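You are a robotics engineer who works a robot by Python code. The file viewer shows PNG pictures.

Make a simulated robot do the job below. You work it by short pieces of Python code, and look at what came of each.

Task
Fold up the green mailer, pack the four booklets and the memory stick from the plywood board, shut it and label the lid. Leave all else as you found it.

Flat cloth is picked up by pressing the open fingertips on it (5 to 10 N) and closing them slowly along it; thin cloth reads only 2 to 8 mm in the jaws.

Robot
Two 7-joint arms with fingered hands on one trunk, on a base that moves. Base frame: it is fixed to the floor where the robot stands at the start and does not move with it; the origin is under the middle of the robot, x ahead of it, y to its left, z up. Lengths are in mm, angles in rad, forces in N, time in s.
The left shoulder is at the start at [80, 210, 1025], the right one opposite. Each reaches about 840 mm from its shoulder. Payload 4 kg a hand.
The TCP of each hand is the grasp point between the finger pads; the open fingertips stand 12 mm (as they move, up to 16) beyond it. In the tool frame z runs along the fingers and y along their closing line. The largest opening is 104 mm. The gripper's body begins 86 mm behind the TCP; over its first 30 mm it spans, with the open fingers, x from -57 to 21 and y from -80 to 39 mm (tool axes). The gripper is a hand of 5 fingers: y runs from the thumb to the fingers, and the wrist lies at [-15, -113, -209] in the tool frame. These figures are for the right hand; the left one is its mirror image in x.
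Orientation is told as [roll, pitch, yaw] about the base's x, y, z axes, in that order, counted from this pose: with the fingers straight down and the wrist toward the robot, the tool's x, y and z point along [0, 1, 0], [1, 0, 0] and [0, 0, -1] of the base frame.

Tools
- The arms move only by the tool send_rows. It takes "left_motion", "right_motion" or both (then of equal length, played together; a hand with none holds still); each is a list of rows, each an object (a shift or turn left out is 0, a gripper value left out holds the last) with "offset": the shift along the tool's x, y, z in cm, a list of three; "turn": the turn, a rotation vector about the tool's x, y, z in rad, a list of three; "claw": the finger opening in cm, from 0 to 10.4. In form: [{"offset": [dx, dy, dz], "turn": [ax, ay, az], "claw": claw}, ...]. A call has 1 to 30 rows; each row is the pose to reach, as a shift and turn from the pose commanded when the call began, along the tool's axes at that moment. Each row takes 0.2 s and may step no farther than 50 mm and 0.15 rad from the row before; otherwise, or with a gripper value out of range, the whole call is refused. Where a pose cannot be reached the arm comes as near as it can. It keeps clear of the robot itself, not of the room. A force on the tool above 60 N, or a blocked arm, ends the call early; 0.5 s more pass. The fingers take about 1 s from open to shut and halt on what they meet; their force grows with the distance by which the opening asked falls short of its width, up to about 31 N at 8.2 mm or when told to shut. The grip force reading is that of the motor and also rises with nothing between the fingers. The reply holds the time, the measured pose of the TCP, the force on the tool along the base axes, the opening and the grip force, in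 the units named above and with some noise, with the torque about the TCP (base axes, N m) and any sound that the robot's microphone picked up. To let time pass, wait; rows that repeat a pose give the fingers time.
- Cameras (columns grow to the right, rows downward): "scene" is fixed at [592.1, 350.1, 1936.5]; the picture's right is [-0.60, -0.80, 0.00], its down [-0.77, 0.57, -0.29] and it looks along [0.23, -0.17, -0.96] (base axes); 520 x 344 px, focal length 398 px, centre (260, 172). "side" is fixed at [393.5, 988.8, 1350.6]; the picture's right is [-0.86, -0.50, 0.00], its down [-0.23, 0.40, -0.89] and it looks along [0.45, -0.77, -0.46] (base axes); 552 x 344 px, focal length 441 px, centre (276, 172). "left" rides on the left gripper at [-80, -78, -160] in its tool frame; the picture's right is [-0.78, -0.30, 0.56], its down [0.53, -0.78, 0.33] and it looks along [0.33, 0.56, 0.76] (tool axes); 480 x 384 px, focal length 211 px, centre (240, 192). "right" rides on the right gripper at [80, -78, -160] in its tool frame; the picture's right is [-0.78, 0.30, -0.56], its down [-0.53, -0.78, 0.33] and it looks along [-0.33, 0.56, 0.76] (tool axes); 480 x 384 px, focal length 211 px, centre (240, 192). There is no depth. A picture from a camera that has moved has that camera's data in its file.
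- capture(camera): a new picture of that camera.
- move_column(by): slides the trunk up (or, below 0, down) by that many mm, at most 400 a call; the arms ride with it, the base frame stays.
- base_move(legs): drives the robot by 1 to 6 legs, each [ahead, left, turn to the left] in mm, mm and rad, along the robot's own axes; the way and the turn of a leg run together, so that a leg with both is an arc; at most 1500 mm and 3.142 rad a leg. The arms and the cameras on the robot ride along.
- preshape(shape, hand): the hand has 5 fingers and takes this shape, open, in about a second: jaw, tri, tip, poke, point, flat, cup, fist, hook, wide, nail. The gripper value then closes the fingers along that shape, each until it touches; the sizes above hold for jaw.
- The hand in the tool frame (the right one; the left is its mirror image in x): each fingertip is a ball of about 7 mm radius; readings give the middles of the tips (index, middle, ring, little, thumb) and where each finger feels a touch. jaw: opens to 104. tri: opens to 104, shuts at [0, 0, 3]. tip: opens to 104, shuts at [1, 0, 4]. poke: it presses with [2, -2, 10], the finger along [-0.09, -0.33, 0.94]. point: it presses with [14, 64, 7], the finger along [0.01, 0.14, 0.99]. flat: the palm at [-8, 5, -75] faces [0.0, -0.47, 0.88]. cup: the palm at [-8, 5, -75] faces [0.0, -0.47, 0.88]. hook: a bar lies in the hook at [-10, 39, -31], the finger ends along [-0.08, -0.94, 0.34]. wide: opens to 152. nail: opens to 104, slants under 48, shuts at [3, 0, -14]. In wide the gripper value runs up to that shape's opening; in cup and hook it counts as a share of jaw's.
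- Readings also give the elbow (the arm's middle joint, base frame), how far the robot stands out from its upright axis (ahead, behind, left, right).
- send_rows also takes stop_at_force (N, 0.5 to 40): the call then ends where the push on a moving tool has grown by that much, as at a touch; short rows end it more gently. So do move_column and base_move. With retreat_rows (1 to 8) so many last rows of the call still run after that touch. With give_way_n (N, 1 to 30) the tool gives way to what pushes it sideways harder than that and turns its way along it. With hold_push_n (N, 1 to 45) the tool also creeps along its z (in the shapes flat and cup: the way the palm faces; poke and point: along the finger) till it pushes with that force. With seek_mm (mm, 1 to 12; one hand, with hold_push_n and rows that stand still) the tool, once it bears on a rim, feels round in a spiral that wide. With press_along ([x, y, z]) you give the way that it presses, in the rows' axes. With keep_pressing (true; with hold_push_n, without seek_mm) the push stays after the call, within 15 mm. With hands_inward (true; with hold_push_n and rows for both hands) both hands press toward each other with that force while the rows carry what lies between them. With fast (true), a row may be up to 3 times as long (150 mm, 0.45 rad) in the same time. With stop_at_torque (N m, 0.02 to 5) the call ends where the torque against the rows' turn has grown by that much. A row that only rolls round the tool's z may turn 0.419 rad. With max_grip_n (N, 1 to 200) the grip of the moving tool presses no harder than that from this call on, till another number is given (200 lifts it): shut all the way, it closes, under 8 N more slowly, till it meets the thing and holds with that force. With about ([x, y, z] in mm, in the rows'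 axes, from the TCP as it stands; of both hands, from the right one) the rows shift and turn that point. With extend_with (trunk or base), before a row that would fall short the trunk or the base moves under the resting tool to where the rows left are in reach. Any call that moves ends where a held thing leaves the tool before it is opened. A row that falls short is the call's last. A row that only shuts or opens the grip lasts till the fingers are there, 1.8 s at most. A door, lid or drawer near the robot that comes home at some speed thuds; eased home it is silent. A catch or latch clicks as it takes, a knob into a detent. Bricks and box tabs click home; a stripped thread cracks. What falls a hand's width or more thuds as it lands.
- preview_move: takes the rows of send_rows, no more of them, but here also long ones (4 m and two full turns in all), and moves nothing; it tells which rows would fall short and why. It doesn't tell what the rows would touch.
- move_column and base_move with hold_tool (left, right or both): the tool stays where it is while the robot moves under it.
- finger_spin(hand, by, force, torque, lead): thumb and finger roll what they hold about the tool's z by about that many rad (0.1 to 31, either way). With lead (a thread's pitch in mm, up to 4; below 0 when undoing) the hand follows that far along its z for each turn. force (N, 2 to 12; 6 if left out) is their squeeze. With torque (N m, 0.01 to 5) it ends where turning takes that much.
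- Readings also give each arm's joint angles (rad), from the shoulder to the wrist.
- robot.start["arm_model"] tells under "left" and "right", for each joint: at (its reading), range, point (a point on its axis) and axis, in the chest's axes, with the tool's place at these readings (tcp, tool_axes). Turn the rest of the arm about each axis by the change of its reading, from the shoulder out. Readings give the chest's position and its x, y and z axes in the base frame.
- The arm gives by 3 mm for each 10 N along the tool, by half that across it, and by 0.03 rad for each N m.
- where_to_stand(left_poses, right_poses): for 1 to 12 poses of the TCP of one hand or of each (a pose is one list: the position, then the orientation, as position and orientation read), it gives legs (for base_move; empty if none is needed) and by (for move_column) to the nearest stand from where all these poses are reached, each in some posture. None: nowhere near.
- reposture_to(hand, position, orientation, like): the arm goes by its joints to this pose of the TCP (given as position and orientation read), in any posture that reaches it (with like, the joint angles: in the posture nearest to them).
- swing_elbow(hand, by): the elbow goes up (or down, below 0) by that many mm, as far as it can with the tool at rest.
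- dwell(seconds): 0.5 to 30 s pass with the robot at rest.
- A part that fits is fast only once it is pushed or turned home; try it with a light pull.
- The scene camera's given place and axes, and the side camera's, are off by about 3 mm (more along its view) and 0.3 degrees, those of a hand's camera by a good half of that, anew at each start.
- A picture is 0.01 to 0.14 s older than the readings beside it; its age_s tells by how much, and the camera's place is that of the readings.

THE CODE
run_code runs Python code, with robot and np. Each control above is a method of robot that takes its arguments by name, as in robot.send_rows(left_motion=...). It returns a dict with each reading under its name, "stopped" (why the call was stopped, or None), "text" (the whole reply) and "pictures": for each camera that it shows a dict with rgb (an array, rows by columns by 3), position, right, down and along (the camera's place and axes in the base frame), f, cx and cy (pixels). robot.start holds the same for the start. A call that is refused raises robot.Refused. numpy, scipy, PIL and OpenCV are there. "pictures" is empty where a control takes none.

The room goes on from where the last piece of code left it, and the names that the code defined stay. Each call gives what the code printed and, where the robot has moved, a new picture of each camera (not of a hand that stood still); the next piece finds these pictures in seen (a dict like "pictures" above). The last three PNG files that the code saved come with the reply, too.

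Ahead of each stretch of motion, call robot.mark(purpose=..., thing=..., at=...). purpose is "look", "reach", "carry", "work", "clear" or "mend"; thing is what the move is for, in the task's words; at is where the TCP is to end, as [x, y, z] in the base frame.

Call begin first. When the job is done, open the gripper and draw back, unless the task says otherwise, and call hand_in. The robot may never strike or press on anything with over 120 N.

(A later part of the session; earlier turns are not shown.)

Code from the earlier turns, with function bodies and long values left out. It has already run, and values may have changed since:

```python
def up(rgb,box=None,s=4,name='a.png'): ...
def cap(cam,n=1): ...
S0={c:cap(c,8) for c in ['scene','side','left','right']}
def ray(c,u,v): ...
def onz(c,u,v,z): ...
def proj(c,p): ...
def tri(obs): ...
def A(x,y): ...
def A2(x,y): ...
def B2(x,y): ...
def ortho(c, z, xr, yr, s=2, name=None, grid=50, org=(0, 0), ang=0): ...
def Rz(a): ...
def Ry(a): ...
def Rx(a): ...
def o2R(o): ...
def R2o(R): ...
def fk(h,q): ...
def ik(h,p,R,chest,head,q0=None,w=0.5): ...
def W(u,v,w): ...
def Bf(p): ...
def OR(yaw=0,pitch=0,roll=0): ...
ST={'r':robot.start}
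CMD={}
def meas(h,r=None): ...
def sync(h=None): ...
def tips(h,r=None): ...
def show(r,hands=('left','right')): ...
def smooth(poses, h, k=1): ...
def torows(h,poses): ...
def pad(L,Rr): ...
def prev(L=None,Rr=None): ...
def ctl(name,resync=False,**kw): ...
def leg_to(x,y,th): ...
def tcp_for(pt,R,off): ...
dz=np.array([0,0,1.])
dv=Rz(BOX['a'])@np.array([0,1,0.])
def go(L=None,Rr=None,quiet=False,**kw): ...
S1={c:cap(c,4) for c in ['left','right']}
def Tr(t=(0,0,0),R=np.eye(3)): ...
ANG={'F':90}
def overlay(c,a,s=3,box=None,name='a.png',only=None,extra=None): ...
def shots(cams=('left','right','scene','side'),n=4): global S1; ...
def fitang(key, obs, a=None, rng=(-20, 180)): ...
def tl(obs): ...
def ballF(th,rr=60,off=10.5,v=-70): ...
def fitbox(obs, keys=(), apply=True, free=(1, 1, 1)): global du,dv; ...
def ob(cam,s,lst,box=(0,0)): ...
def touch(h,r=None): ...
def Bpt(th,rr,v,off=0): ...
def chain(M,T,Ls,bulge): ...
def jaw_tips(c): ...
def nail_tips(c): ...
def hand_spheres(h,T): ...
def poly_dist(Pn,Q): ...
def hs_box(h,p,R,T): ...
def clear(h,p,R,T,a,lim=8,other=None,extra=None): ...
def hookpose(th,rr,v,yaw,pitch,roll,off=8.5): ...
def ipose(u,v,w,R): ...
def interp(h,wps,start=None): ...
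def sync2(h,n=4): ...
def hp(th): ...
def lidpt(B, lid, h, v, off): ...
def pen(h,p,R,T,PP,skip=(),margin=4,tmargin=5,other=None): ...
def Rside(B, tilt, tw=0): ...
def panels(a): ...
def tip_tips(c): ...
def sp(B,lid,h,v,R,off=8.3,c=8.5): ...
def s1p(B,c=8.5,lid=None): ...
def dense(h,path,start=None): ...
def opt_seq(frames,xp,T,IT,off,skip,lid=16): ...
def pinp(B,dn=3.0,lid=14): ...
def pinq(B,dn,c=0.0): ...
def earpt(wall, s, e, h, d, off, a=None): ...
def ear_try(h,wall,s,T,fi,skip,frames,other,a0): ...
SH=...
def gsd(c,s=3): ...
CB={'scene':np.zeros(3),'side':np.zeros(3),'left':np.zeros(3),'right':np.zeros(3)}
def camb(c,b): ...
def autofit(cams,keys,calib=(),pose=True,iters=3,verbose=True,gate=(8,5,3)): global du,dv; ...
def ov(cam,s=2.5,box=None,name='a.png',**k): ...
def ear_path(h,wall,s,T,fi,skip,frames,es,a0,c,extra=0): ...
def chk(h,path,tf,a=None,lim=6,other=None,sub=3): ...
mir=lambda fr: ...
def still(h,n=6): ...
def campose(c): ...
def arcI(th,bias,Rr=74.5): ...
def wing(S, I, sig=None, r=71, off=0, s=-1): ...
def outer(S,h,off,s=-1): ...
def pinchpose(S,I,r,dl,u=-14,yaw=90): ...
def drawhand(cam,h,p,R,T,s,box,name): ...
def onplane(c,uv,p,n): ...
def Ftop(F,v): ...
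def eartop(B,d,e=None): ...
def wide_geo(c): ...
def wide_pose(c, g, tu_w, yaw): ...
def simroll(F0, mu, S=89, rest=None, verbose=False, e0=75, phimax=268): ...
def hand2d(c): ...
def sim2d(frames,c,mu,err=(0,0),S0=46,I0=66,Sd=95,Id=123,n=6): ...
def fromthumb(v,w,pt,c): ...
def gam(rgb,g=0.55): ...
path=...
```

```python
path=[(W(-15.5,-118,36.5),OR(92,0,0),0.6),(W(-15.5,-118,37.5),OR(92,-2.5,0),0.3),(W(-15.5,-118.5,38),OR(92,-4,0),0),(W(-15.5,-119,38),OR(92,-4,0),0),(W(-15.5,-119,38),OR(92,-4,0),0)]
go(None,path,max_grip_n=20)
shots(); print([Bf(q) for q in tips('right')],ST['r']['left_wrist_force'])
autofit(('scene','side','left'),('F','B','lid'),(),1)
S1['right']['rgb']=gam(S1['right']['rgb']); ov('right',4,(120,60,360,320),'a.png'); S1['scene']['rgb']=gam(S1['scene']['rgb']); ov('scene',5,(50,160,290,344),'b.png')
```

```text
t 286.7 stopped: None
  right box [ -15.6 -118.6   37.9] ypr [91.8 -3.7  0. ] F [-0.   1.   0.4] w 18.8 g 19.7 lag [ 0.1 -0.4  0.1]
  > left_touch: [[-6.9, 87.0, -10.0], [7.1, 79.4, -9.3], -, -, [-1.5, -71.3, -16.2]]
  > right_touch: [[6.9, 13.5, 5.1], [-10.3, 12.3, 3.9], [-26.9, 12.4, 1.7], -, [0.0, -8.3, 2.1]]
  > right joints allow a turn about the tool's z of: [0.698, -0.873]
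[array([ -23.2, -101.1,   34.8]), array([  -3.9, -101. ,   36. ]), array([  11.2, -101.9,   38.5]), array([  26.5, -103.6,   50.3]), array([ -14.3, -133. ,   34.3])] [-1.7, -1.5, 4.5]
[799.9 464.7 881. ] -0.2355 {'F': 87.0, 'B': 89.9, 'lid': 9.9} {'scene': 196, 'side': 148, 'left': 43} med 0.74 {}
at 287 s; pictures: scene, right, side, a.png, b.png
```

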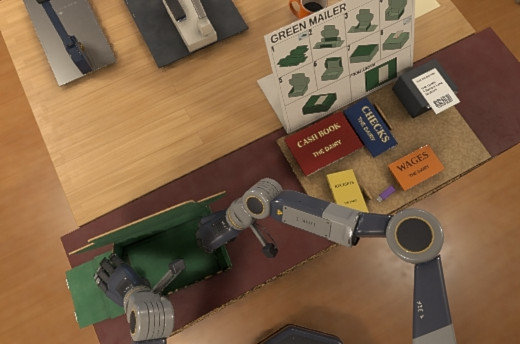

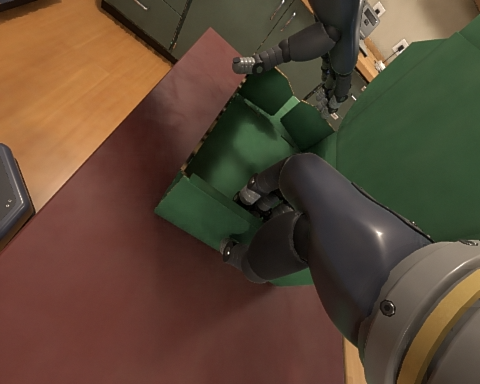

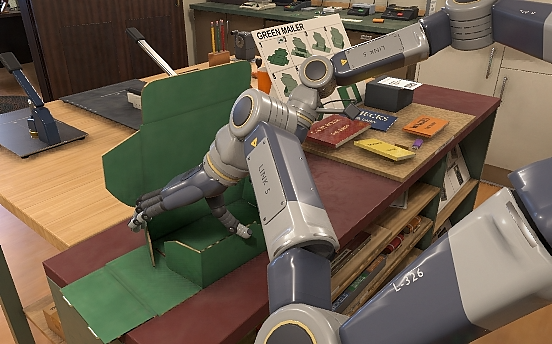

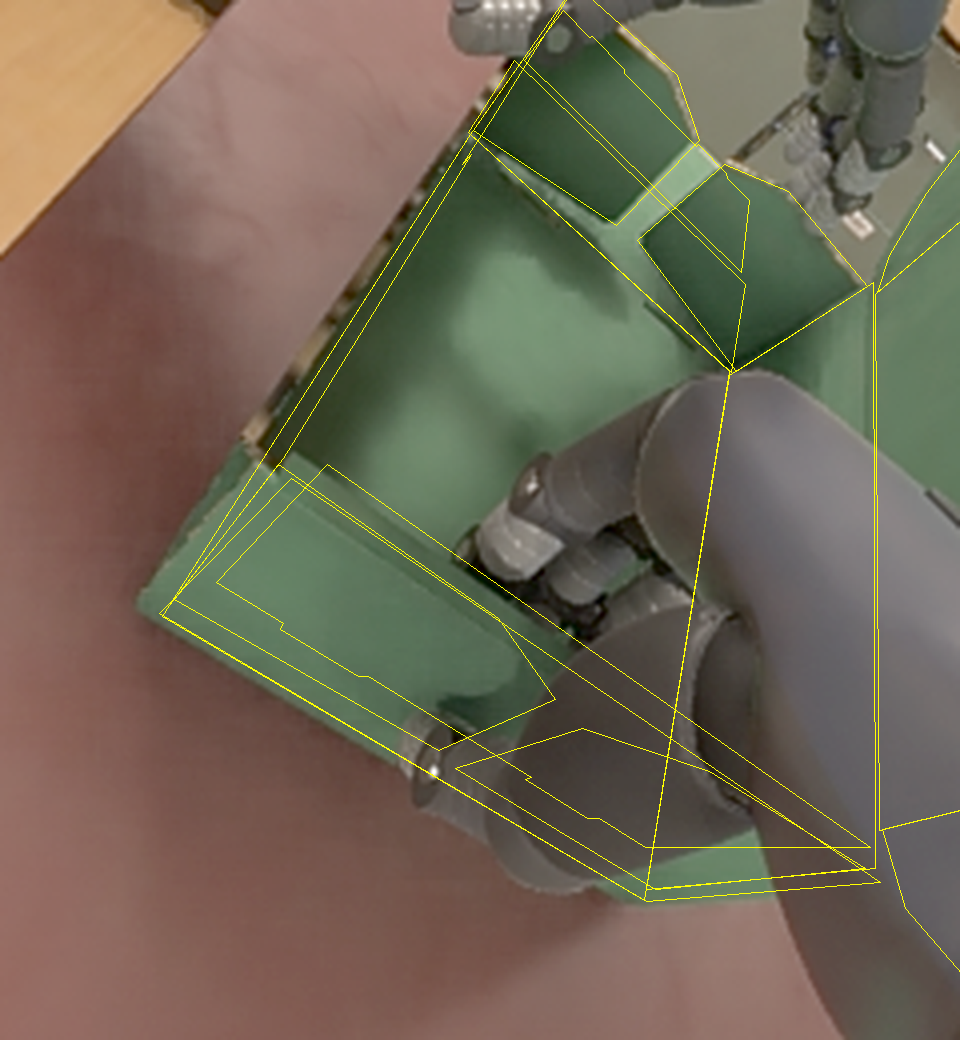

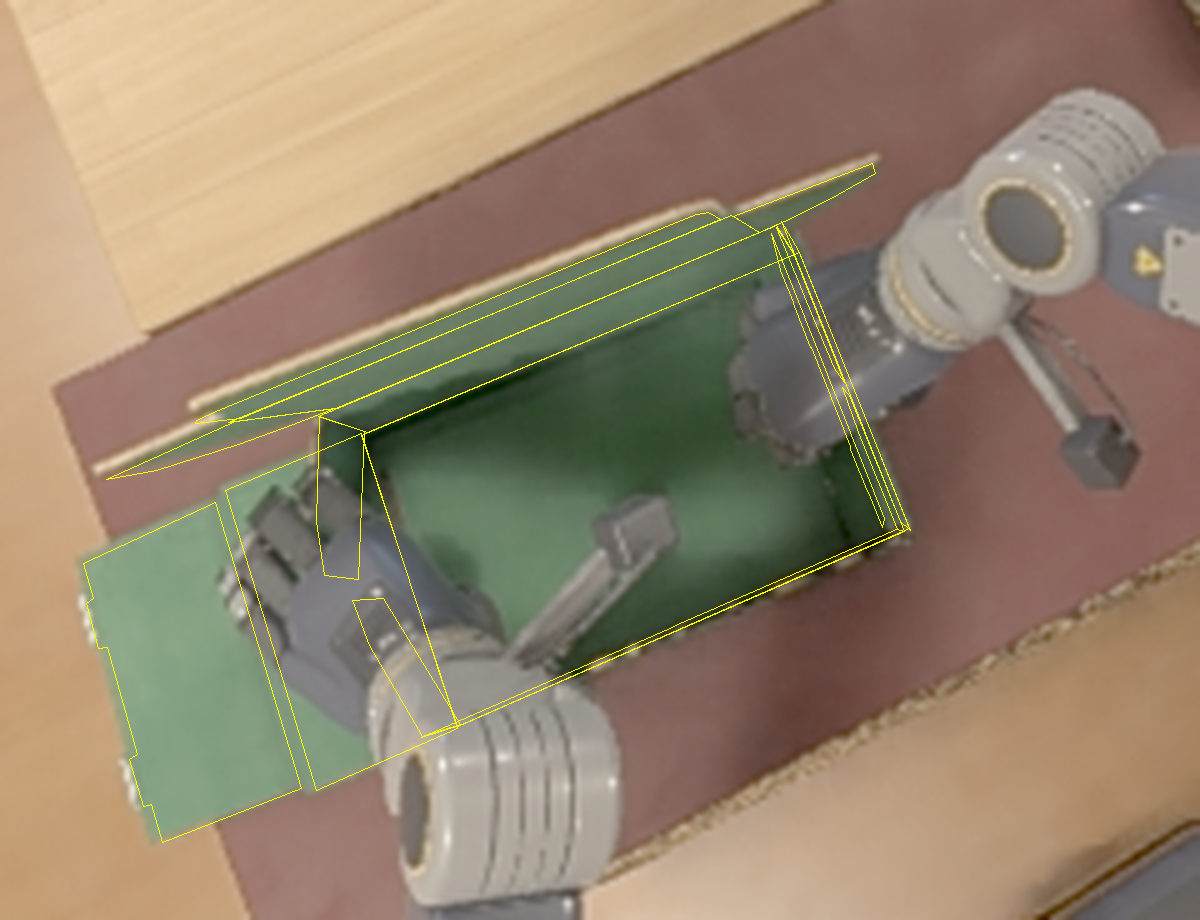

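```python
shots(('right','scene','side','left'),12)
up(gam(S1['right']['rgb'],0.6),(145,155,265,255),10,'a.png'); up(gam(S1['scene']['rgb'],0.5),(195,235,245,285),20,'b.png'); up(gam(S1['side']['rgb'],0.5),(200,140,340,260),8,'c.png')
```

```text
at 287 s; pictures: a.png, b.png, c.png
```

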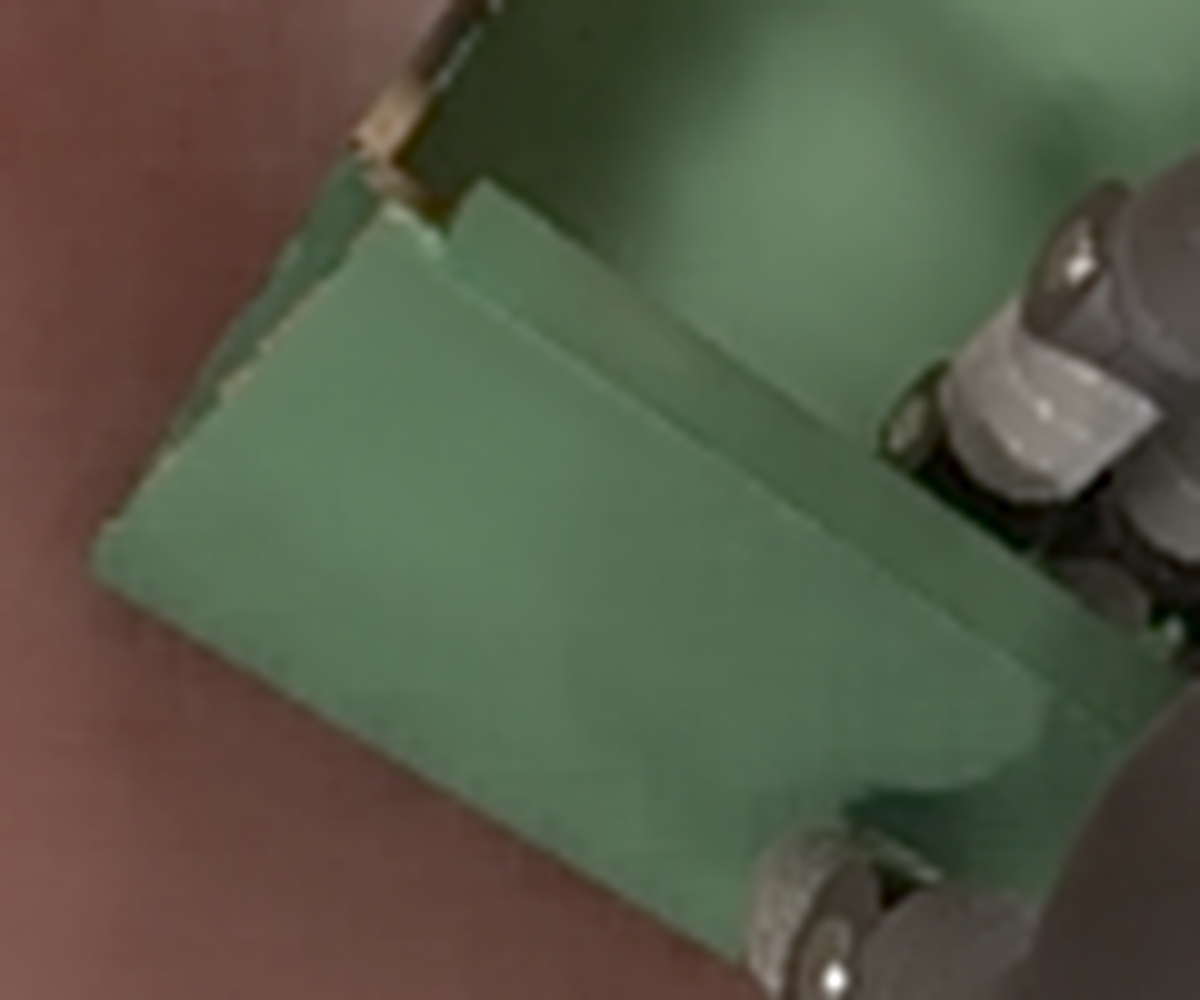

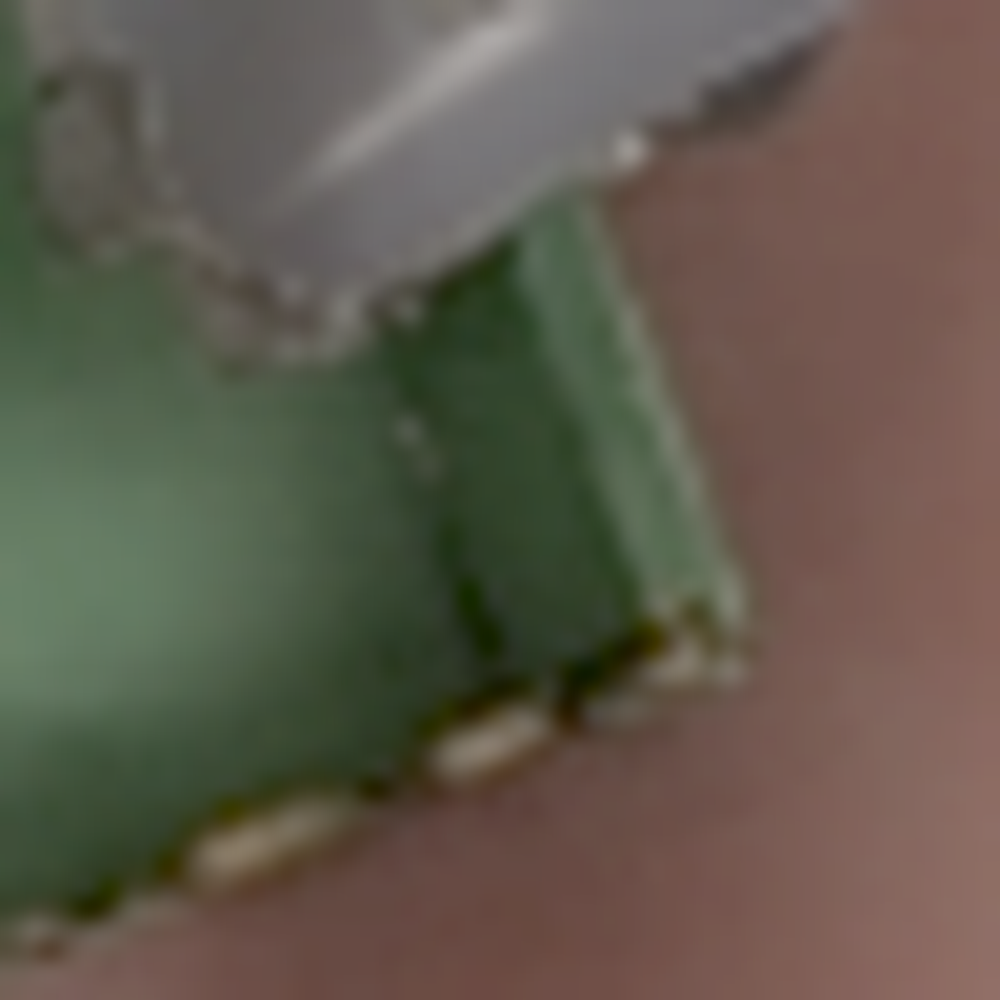

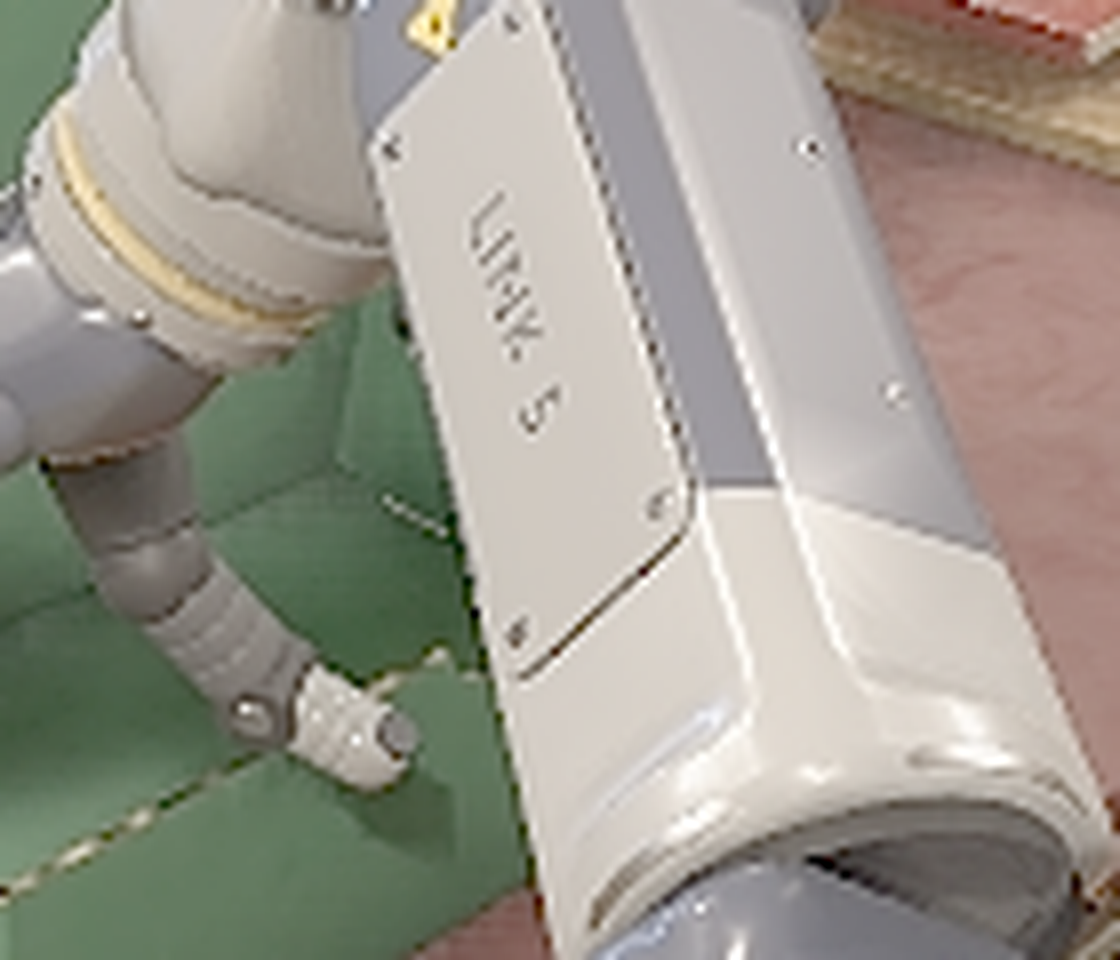

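```python
print(Bf(meas('right')[0]))
Rq=OR(92,15,0); pq=W(-12,-111.5,25)
print(clear('right',pq,Rq,jaw_tips(2.9),dict(ANG,SR=90,IR=164),8),[Bf(pq+Rq@t) for t in jaw_tips(2.9)])
path=[(W(-15,-114,37.5),OR(92,-2,0),2.5),(W(-14,-113,33),OR(92,4,0),2.8),(W(-13,-112,28),OR(92,10,0),2.9),(pq,Rq,2.9)]
robot.mark(purpose='work',thing="mailer's right inner wall (tabs into slots)",at=pq.tolist())
go(None,path)
print([Bf(q) for q in tips('right')])
go(None,[(pq-dv*1.5,Rq,0),(pq-dv*3,Rq,0),(pq-dv*4,Rq,0),(pq-dv*4,Rq,0),(pq-dv*4,Rq,0)],max_grip_n=200)
shots(n=8); print([Bf(q) for q in tips('right')],ST['r']['left_wrist_force'])
up(gam(S1['right']['rgb'],0.6),(125,120,285,280),6,'a.png'); up(gam(S1['scene']['rgb'],0.5),(185,205,255,290),12,'b.png'); up(gam(S1['side']['rgb'],0.5),(200,140,340,260),8,'c.png')
```

```text
[ -17.3 -115.6   37.9]
{'idx3/IR': -1, 'mid3/IR': -1, 'th3/SR': 1, 'th1/SR': 3, 'ring3/IR': 3, 'th3/eFR': 4, 'idx3/base': 6, 'mid3/base': 6, 'th2/SR': 6, 'th1/IR': 8} [array([-18.7, -92.1,  15.9]), array([ -1.7, -91.4,  15.6]), array([ 14.4, -89. ,  19.2]), array([ 29.3, -84.1,  32.5]), array([ -11.2, -133.6,   28.1])]
t 288.7 stopped: None
  right box [ -12.7 -110.7   23.7] ypr [91.7 15.  -0.1] F [-0.1  0.8  2.6] w 28.7 g 3.8 lag [ 0.7 -0.8  1.3]
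  > left_touch: [[-6.5, 87.4, -9.9], [8.9, 79.7, -9.0], -, -, [-1.9, -70.7, -15.9]]
  > right_touch: [[5.6, 17.8, 7.2], [-9.9, 18.1, 7.7], [-27.4, 14.3, 3.3], -, [0.0, -13.8, 1.3]]
  > right joints allow a turn about the tool's z of: [0.524, -0.524]
[array([-19.1, -91.6,  14.7]), array([ -2.4, -90.5,  15.5]), array([ 14.8, -91.2,  18.7]), array([ 30.1, -87.9,  31.2]), array([ -12.5, -130.8,   25.5])]
t 290.8 stopped: None
  right box [ -11.3 -115.5   23.9] ypr [91.8 15.   0.1] F [-0.5  1.6 -0.1] w 15.0 g 31.5 lag [-0.7  0.   1.1]
  > left_mean force: [-0.46, 0.37, 3.62]
  > left_touch: [[-6.2, 88.7, -10.1], [7.1, 79.2, -9.7], -, -, [-2.3, -69.2, -16.7]]
  > right_mean force: [0.48, 0.98, 0.1]
  > right_touch: [[3.4, 10.0, 4.3], [-10.7, 9.5, 3.1], [-26.6, 8.2, 0.6], -, [-0.4, -1.8, -0.9]]
  > right joints allow a turn about the tool's z of: [0.524, -0.524]
[array([ -14.4, -102.8,   17.4]), array([  -1.2, -102.5,   18.5]), array([  14.4, -102.5,   21.8]), array([ 31.5, -99.1,  31.5]), array([ -11.1, -122. ,   25.3])] [-2.3, 0.2, 4.3]
at 291 s; pictures: scene, right, side, a.png, b.png, c.png
```

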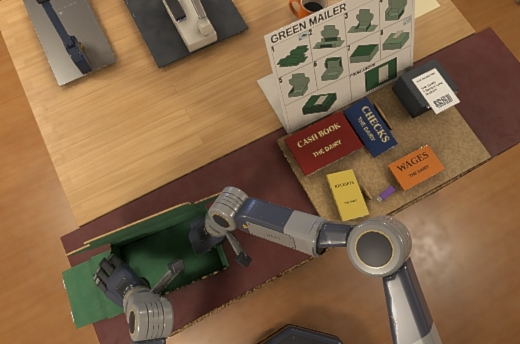

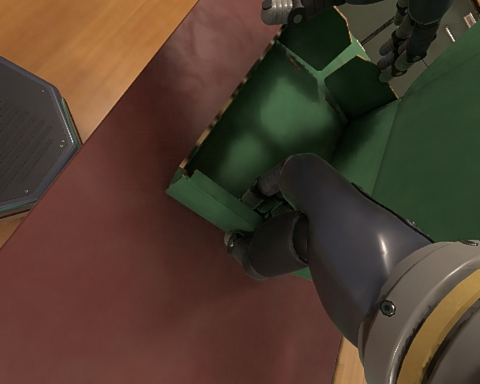

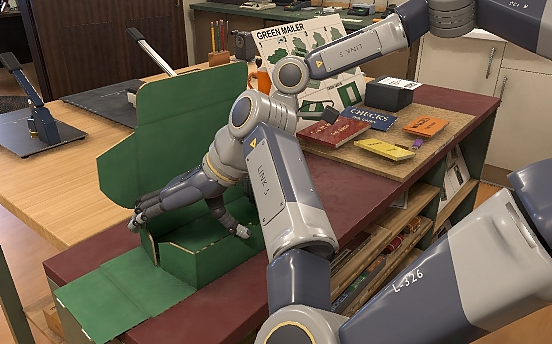

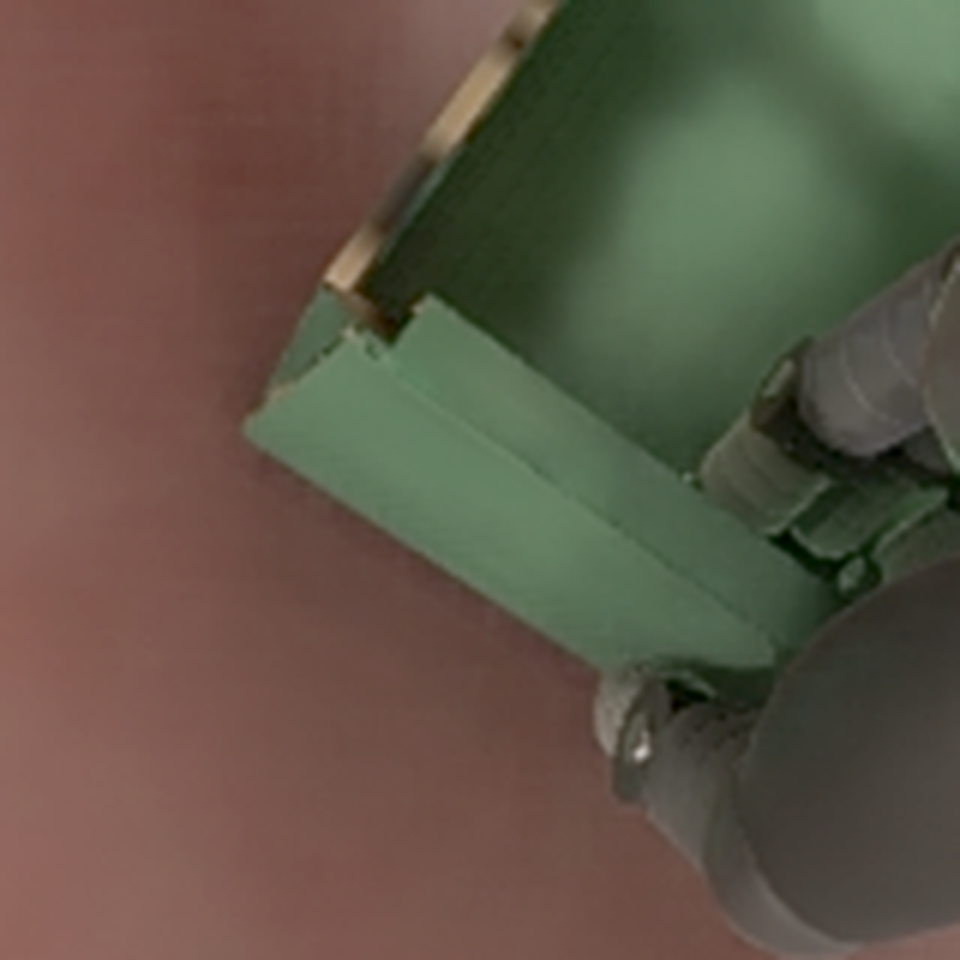

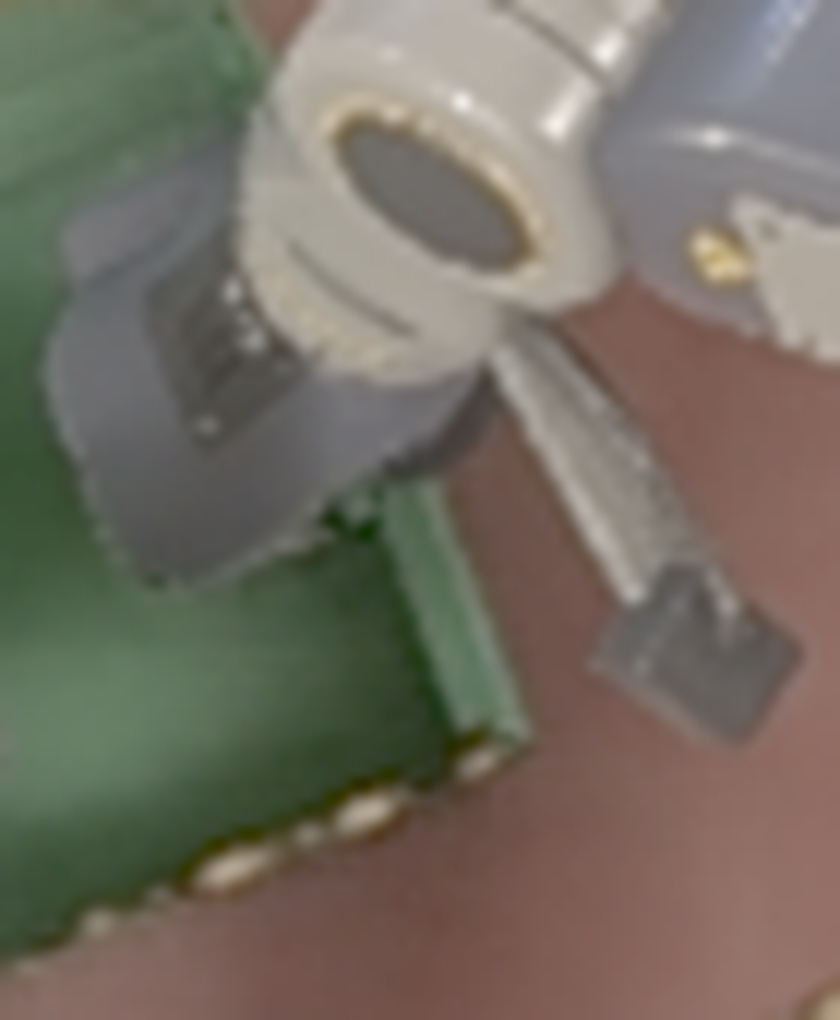

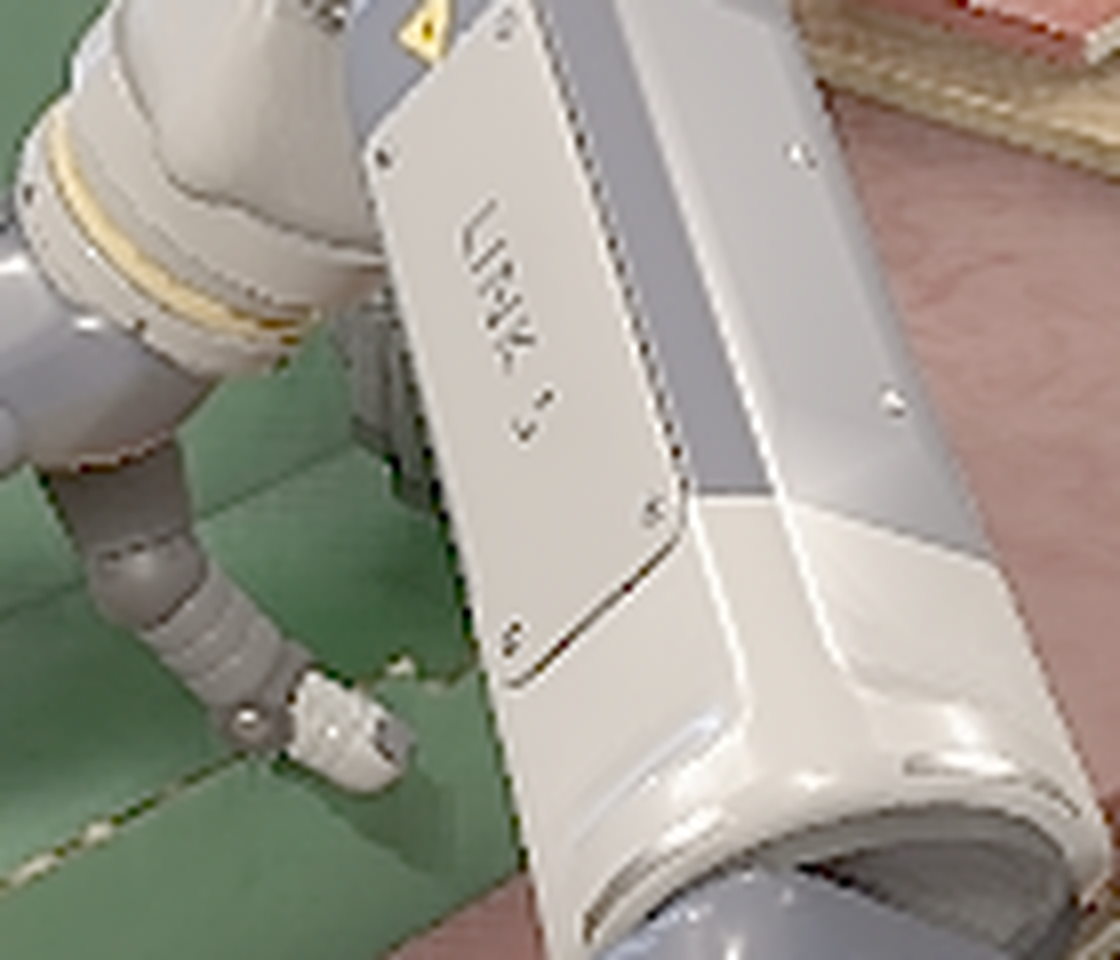

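```python
print([l for l in ST['r']['text'].split('\n') if 'sound' in l or 'click' in l], list(ST['r'].keys()))
pc,Rc_=CMD['right']
go(None,[(pc-dz*d,Rc_,0) for d in (2,4,6,7.5,7.5,7.5)],stop_at_force=22)
print([Bf(q) for q in tips('right')])
shots(('right',),8); up(gam(S1['right']['rgb'],0.6),(125,120,285,280),6,'a.png')
```

```text
[] ['stopped', 'text', 'time_s', 'left_position', 'left_orientation', 'left_wrist_force', 'left_mean force', 'left_moment', 'left_width', 'left_gripper_force', 'left_shape', 'left_fingertips', 'left_touch', 'left_joint angles', 'left_elbow', 'right_position', 'right_orientation', 'right_wrist_force', 'right_mean force', 'right_moment', 'right_width', 'right_gripper_force', 'right_shape', 'right_fingertips', 'right_touch', 'right_joint angles', 'right_elbow', "right joints allow a turn about the tool's z of", 'trunk travel left (down, up)', 'robot x, y, heading', 'stands out', 'chest position', 'chest axes', 'pictures']
t 292.5 stopped: None
  right box [  -9.2 -114.    22.6] ypr [91.5 14.8 -0.4] F [-1.4 -0.5 10.6] w 11.9 g 30.8 lag [-2.8 -1.5 -5.1]
  > left_mean force: [-0.12, 0.18, 3.18]
  > left_touch: [[-5.5, 89.2, -9.4], [8.3, 79.4, -8.2], -, -, [-1.8, -69.5, -16.6]]
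  > right_mean force: [-0.44, -0.13, 10.9]
  > right_touch: [[10.4, 8.1, 4.9], [-10.2, 7.0, 3.9], [-27.9, 5.3, -0.9], -, [1.7, -3.0, 0.3]]
  > right joints allow a turn about the tool's z of: [0.524, -0.524]
[array([ -19.6, -104.4,   15.4]), array([  -0.2, -103.3,   17.2]), array([  18.2, -102.3,   21.7]), array([ 33.8, -98.2,  31.3]), array([ -10.9, -121.3,   22.6])]
at 293 s; pictures: scene, right, side, a.png
```

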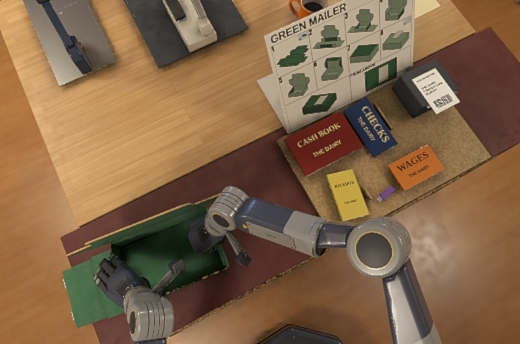

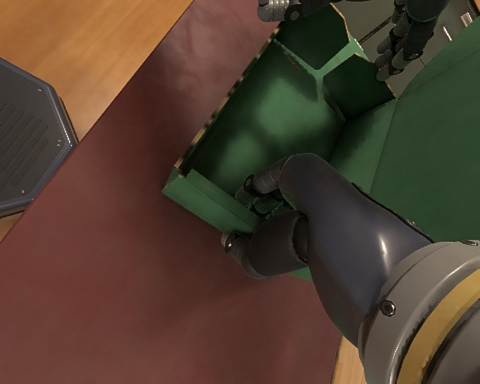

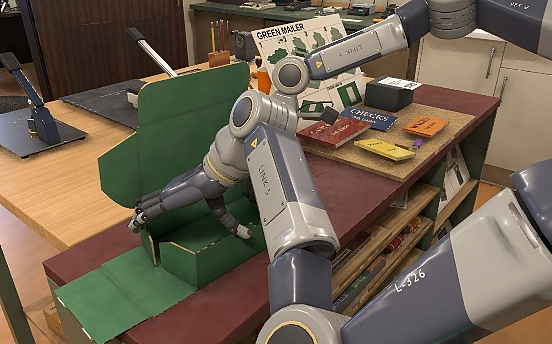

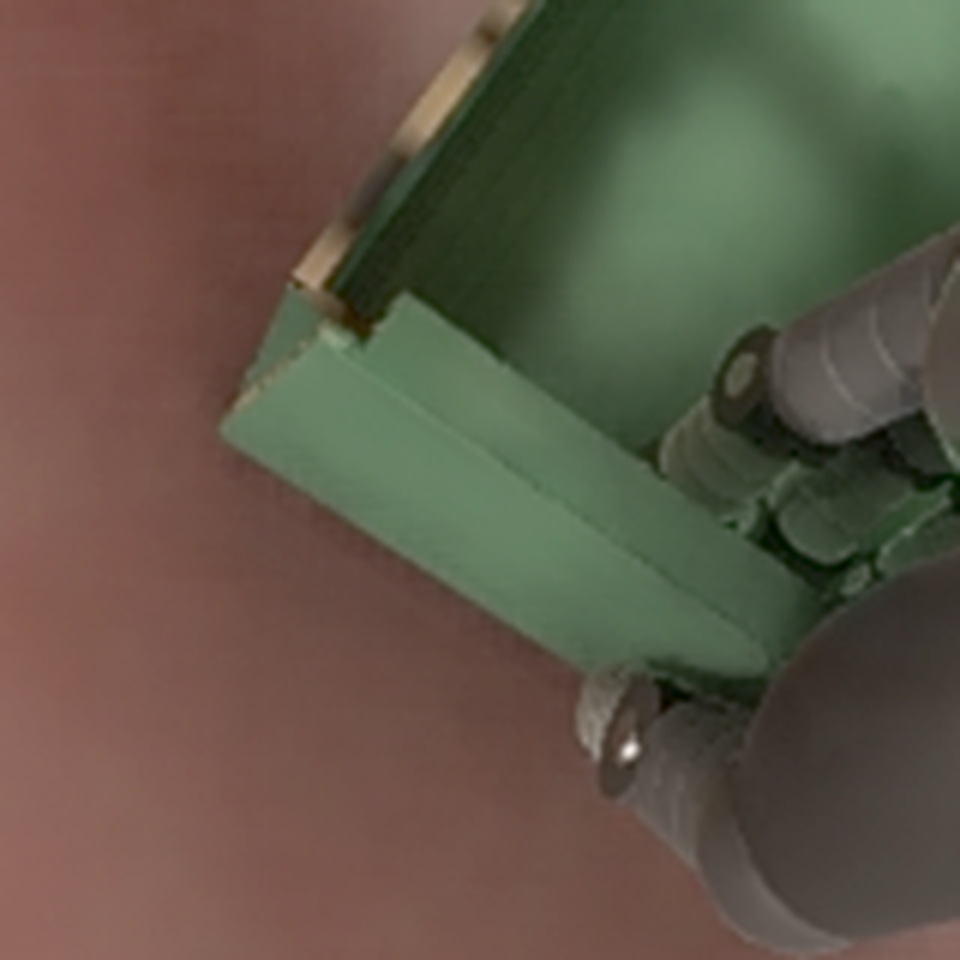

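```python
pc,Rc_=CMD['right']
r=go(None,[(pc+dz*2,Rc_,0),(pc+dz*3,Rc_,0),(pc+dz*3,Rc_,0),(pc+dz*3,Rc_,0)],max_grip_n=6)
print([Bf(q) for q in tips('right')])
shots(n=8); up(gam(S1['right']['rgb'],0.6),(125,120,285,280),6,'a.png')
autofit(('scene','side','left'),('F','B','lid'),(),1); S1['side']['rgb']=gam(S1['side']['rgb']); ANG.update(SR=90,IR=180); ov('side',6,(130,140,340,300),'c.png')
```

```text
t 293.8 stopped: None
  right box [ -10.7 -115.2   22.4] ypr [91.6 15.  -0.2] F [-1.2  2.9  3. ] w 12.1 g 6.0 lag [-1.3 -0.3 -1.9]
  > left_mean force: [-1.27, -0.13, 3.82]
  > left_touch: [[-6.4, 88.5, -10.1], [8.0, 80.6, -9.8], -, -, [-1.8, -68.2, -16.9]]
  > right_mean force: [-0.2, 2.48, 3.08]
  > right_touch: [[7.0, 8.3, 6.0], [-10.4, 6.2, 3.9], -, -, [0.1, -2.9, 0.7]]
  > right joints allow a turn about the tool's z of: [0.524, -0.524]
  > heard: click, click
[array([ -18.1, -103.7,   14.8]), array([  -0.5, -102.8,   17. ]), array([  15.6, -101.3,   20.7]), array([ 32.3, -99.2,  30.9]), array([ -10.6, -125.4,   22.6])]
[802.4 471.  881. ] -0.2477 {'F': 89.3, 'B': 89.3, 'lid': 11.9} {'scene': 165, 'side': 160, 'left': 52} med 0.7 {}
at 294 s; pictures: scene, side, a.png, c.png
```

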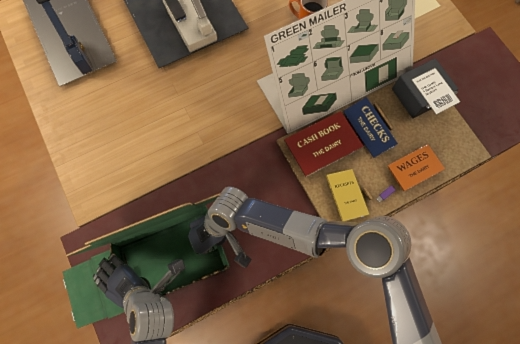

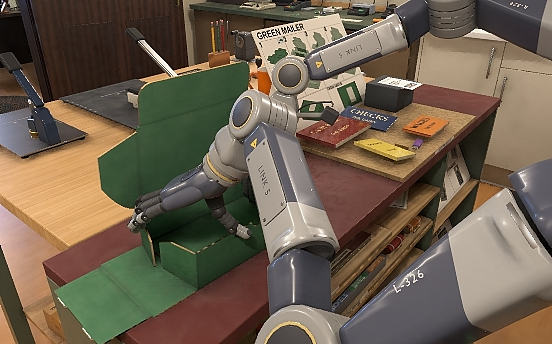

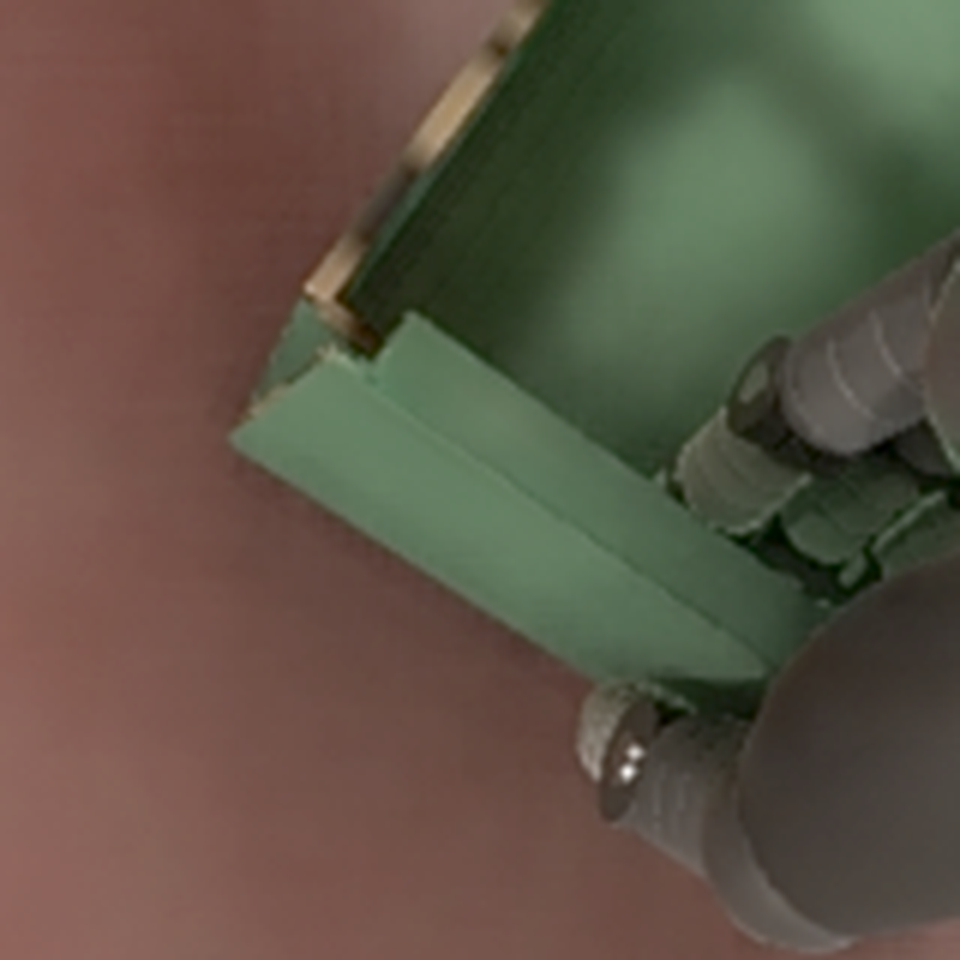

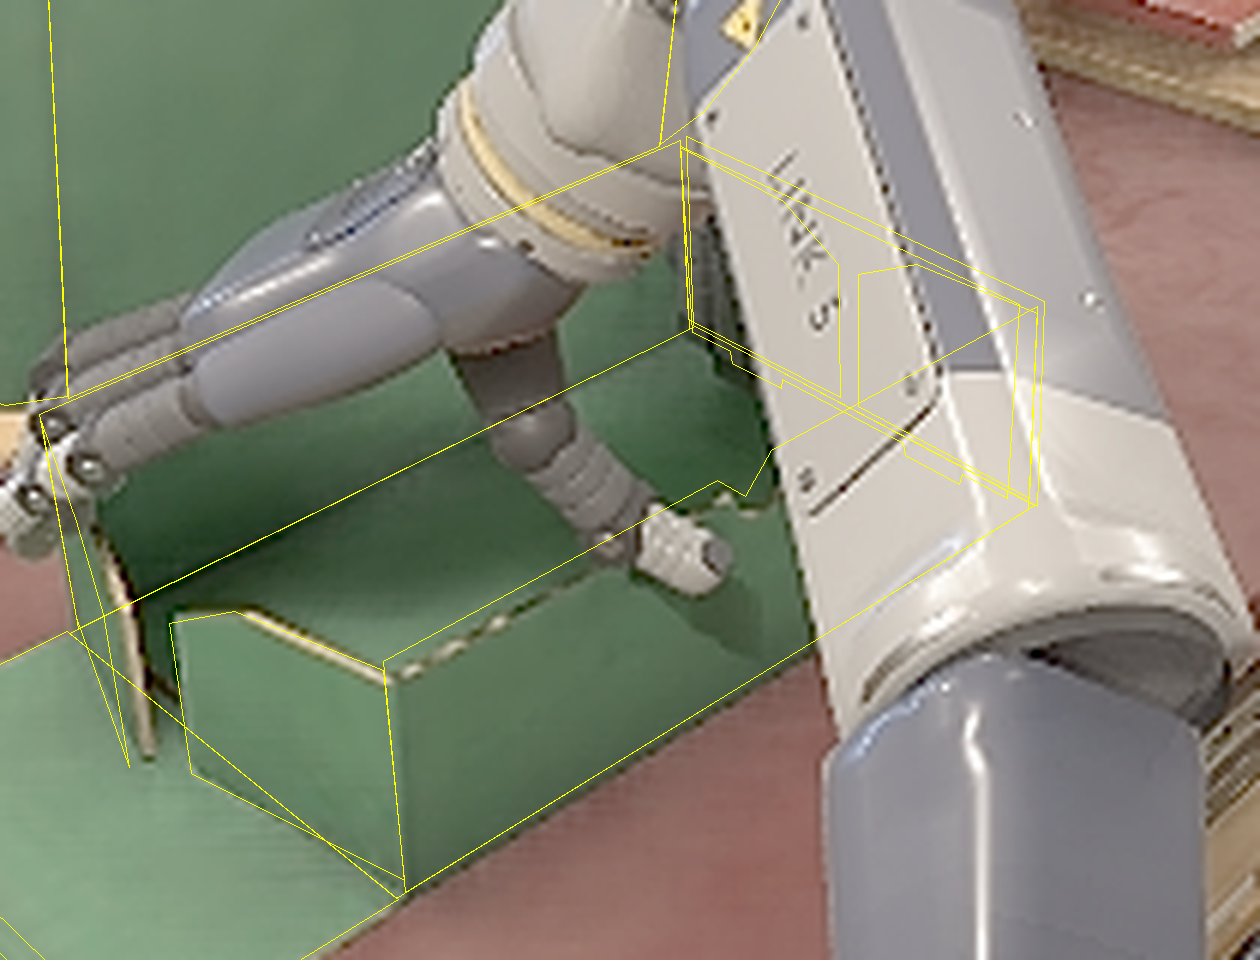

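```python
cs=camb(S0['scene'],CB['scene'])
ortho(cs,881,(560,960),(560,820),3,'a.png',grid=50)
ortho(camb(S1['scene'],CB['scene']),881,(560,960),(300,820),2,'b.png',grid=50)
print(ST['r']['robot x, y, heading'],ST['r']['chest position'],SH)
```

```text
[195.7, 447.0, -0.098] [194.2, 449.5, 1224.2] {'right': array([ 249.7,  231.1, 1226.4]), 'left': array([ 291.6,  649. , 1226.4])}
at 294 s; pictures: a.png, b.png
```

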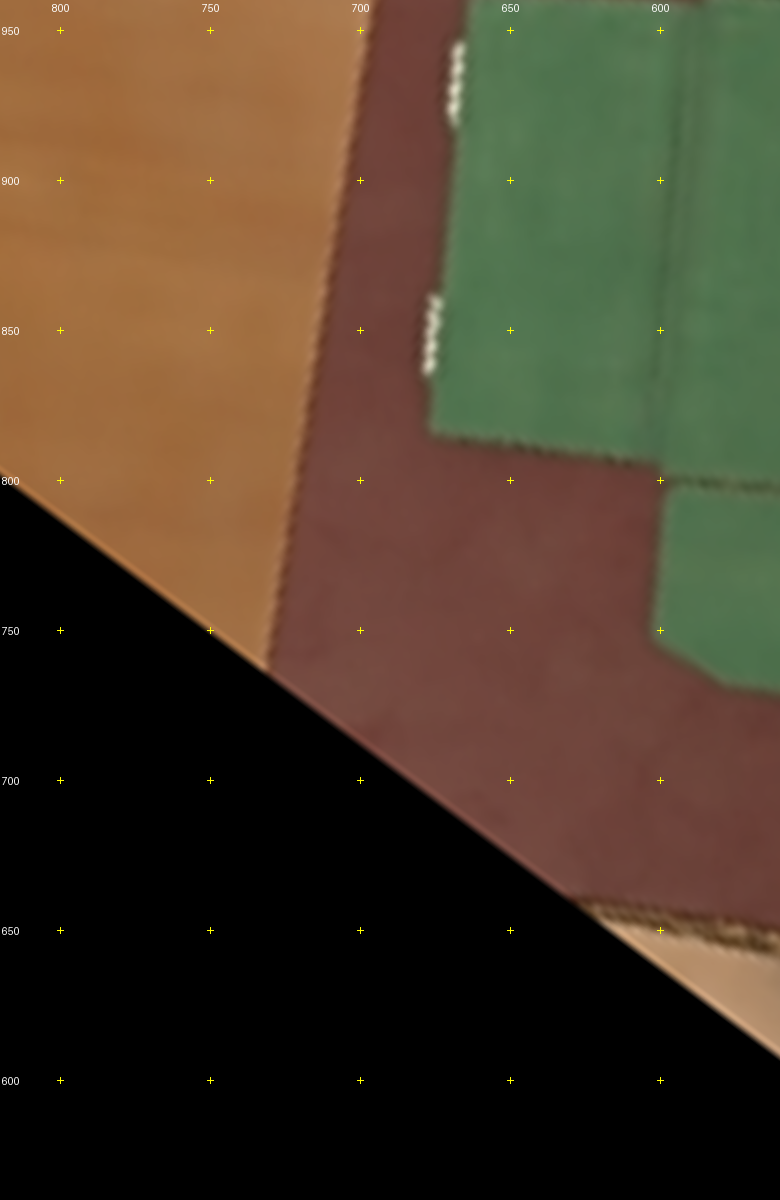

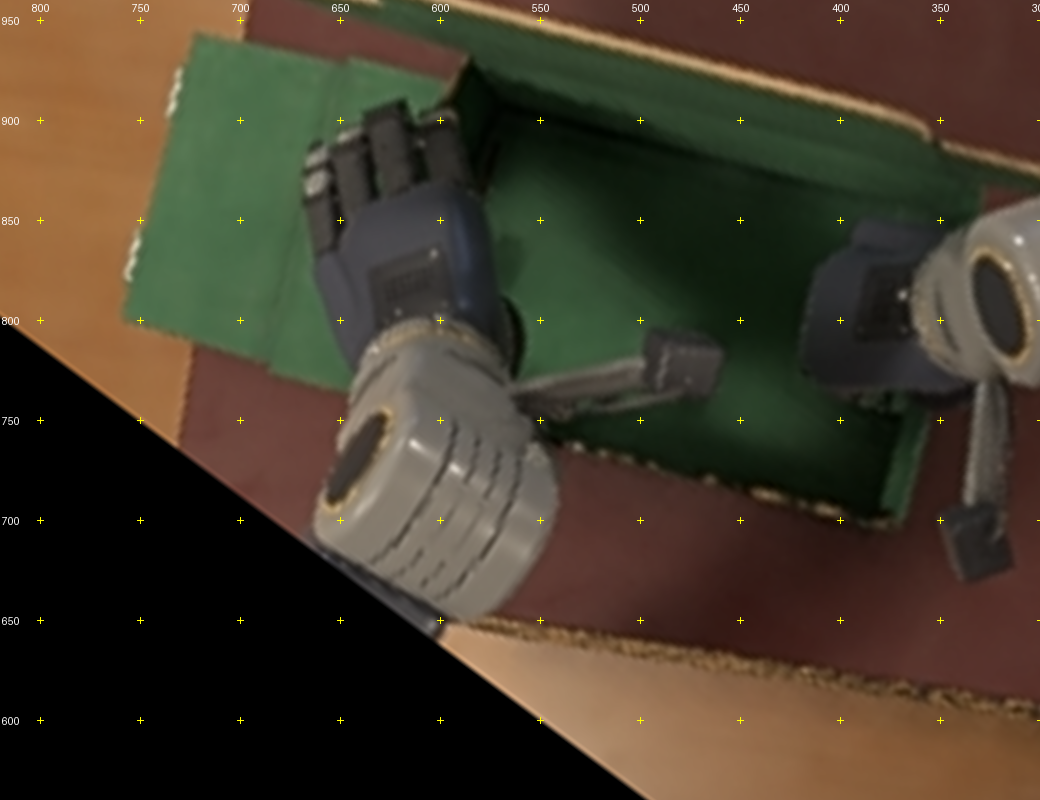

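```python
shots(n=4)
ov('scene',3,(100,40,340,260),'a.png')
ov('side',3,(120,60,440,300),'b.png')
from PIL import Image
Image.fromarray(np.hstack([S1['left']['rgb'],S1['right']['rgb']])).resize((1920,768)).save('c.png')
```

```text
at 294 s; pictures: a.png, b.png, c.png
```

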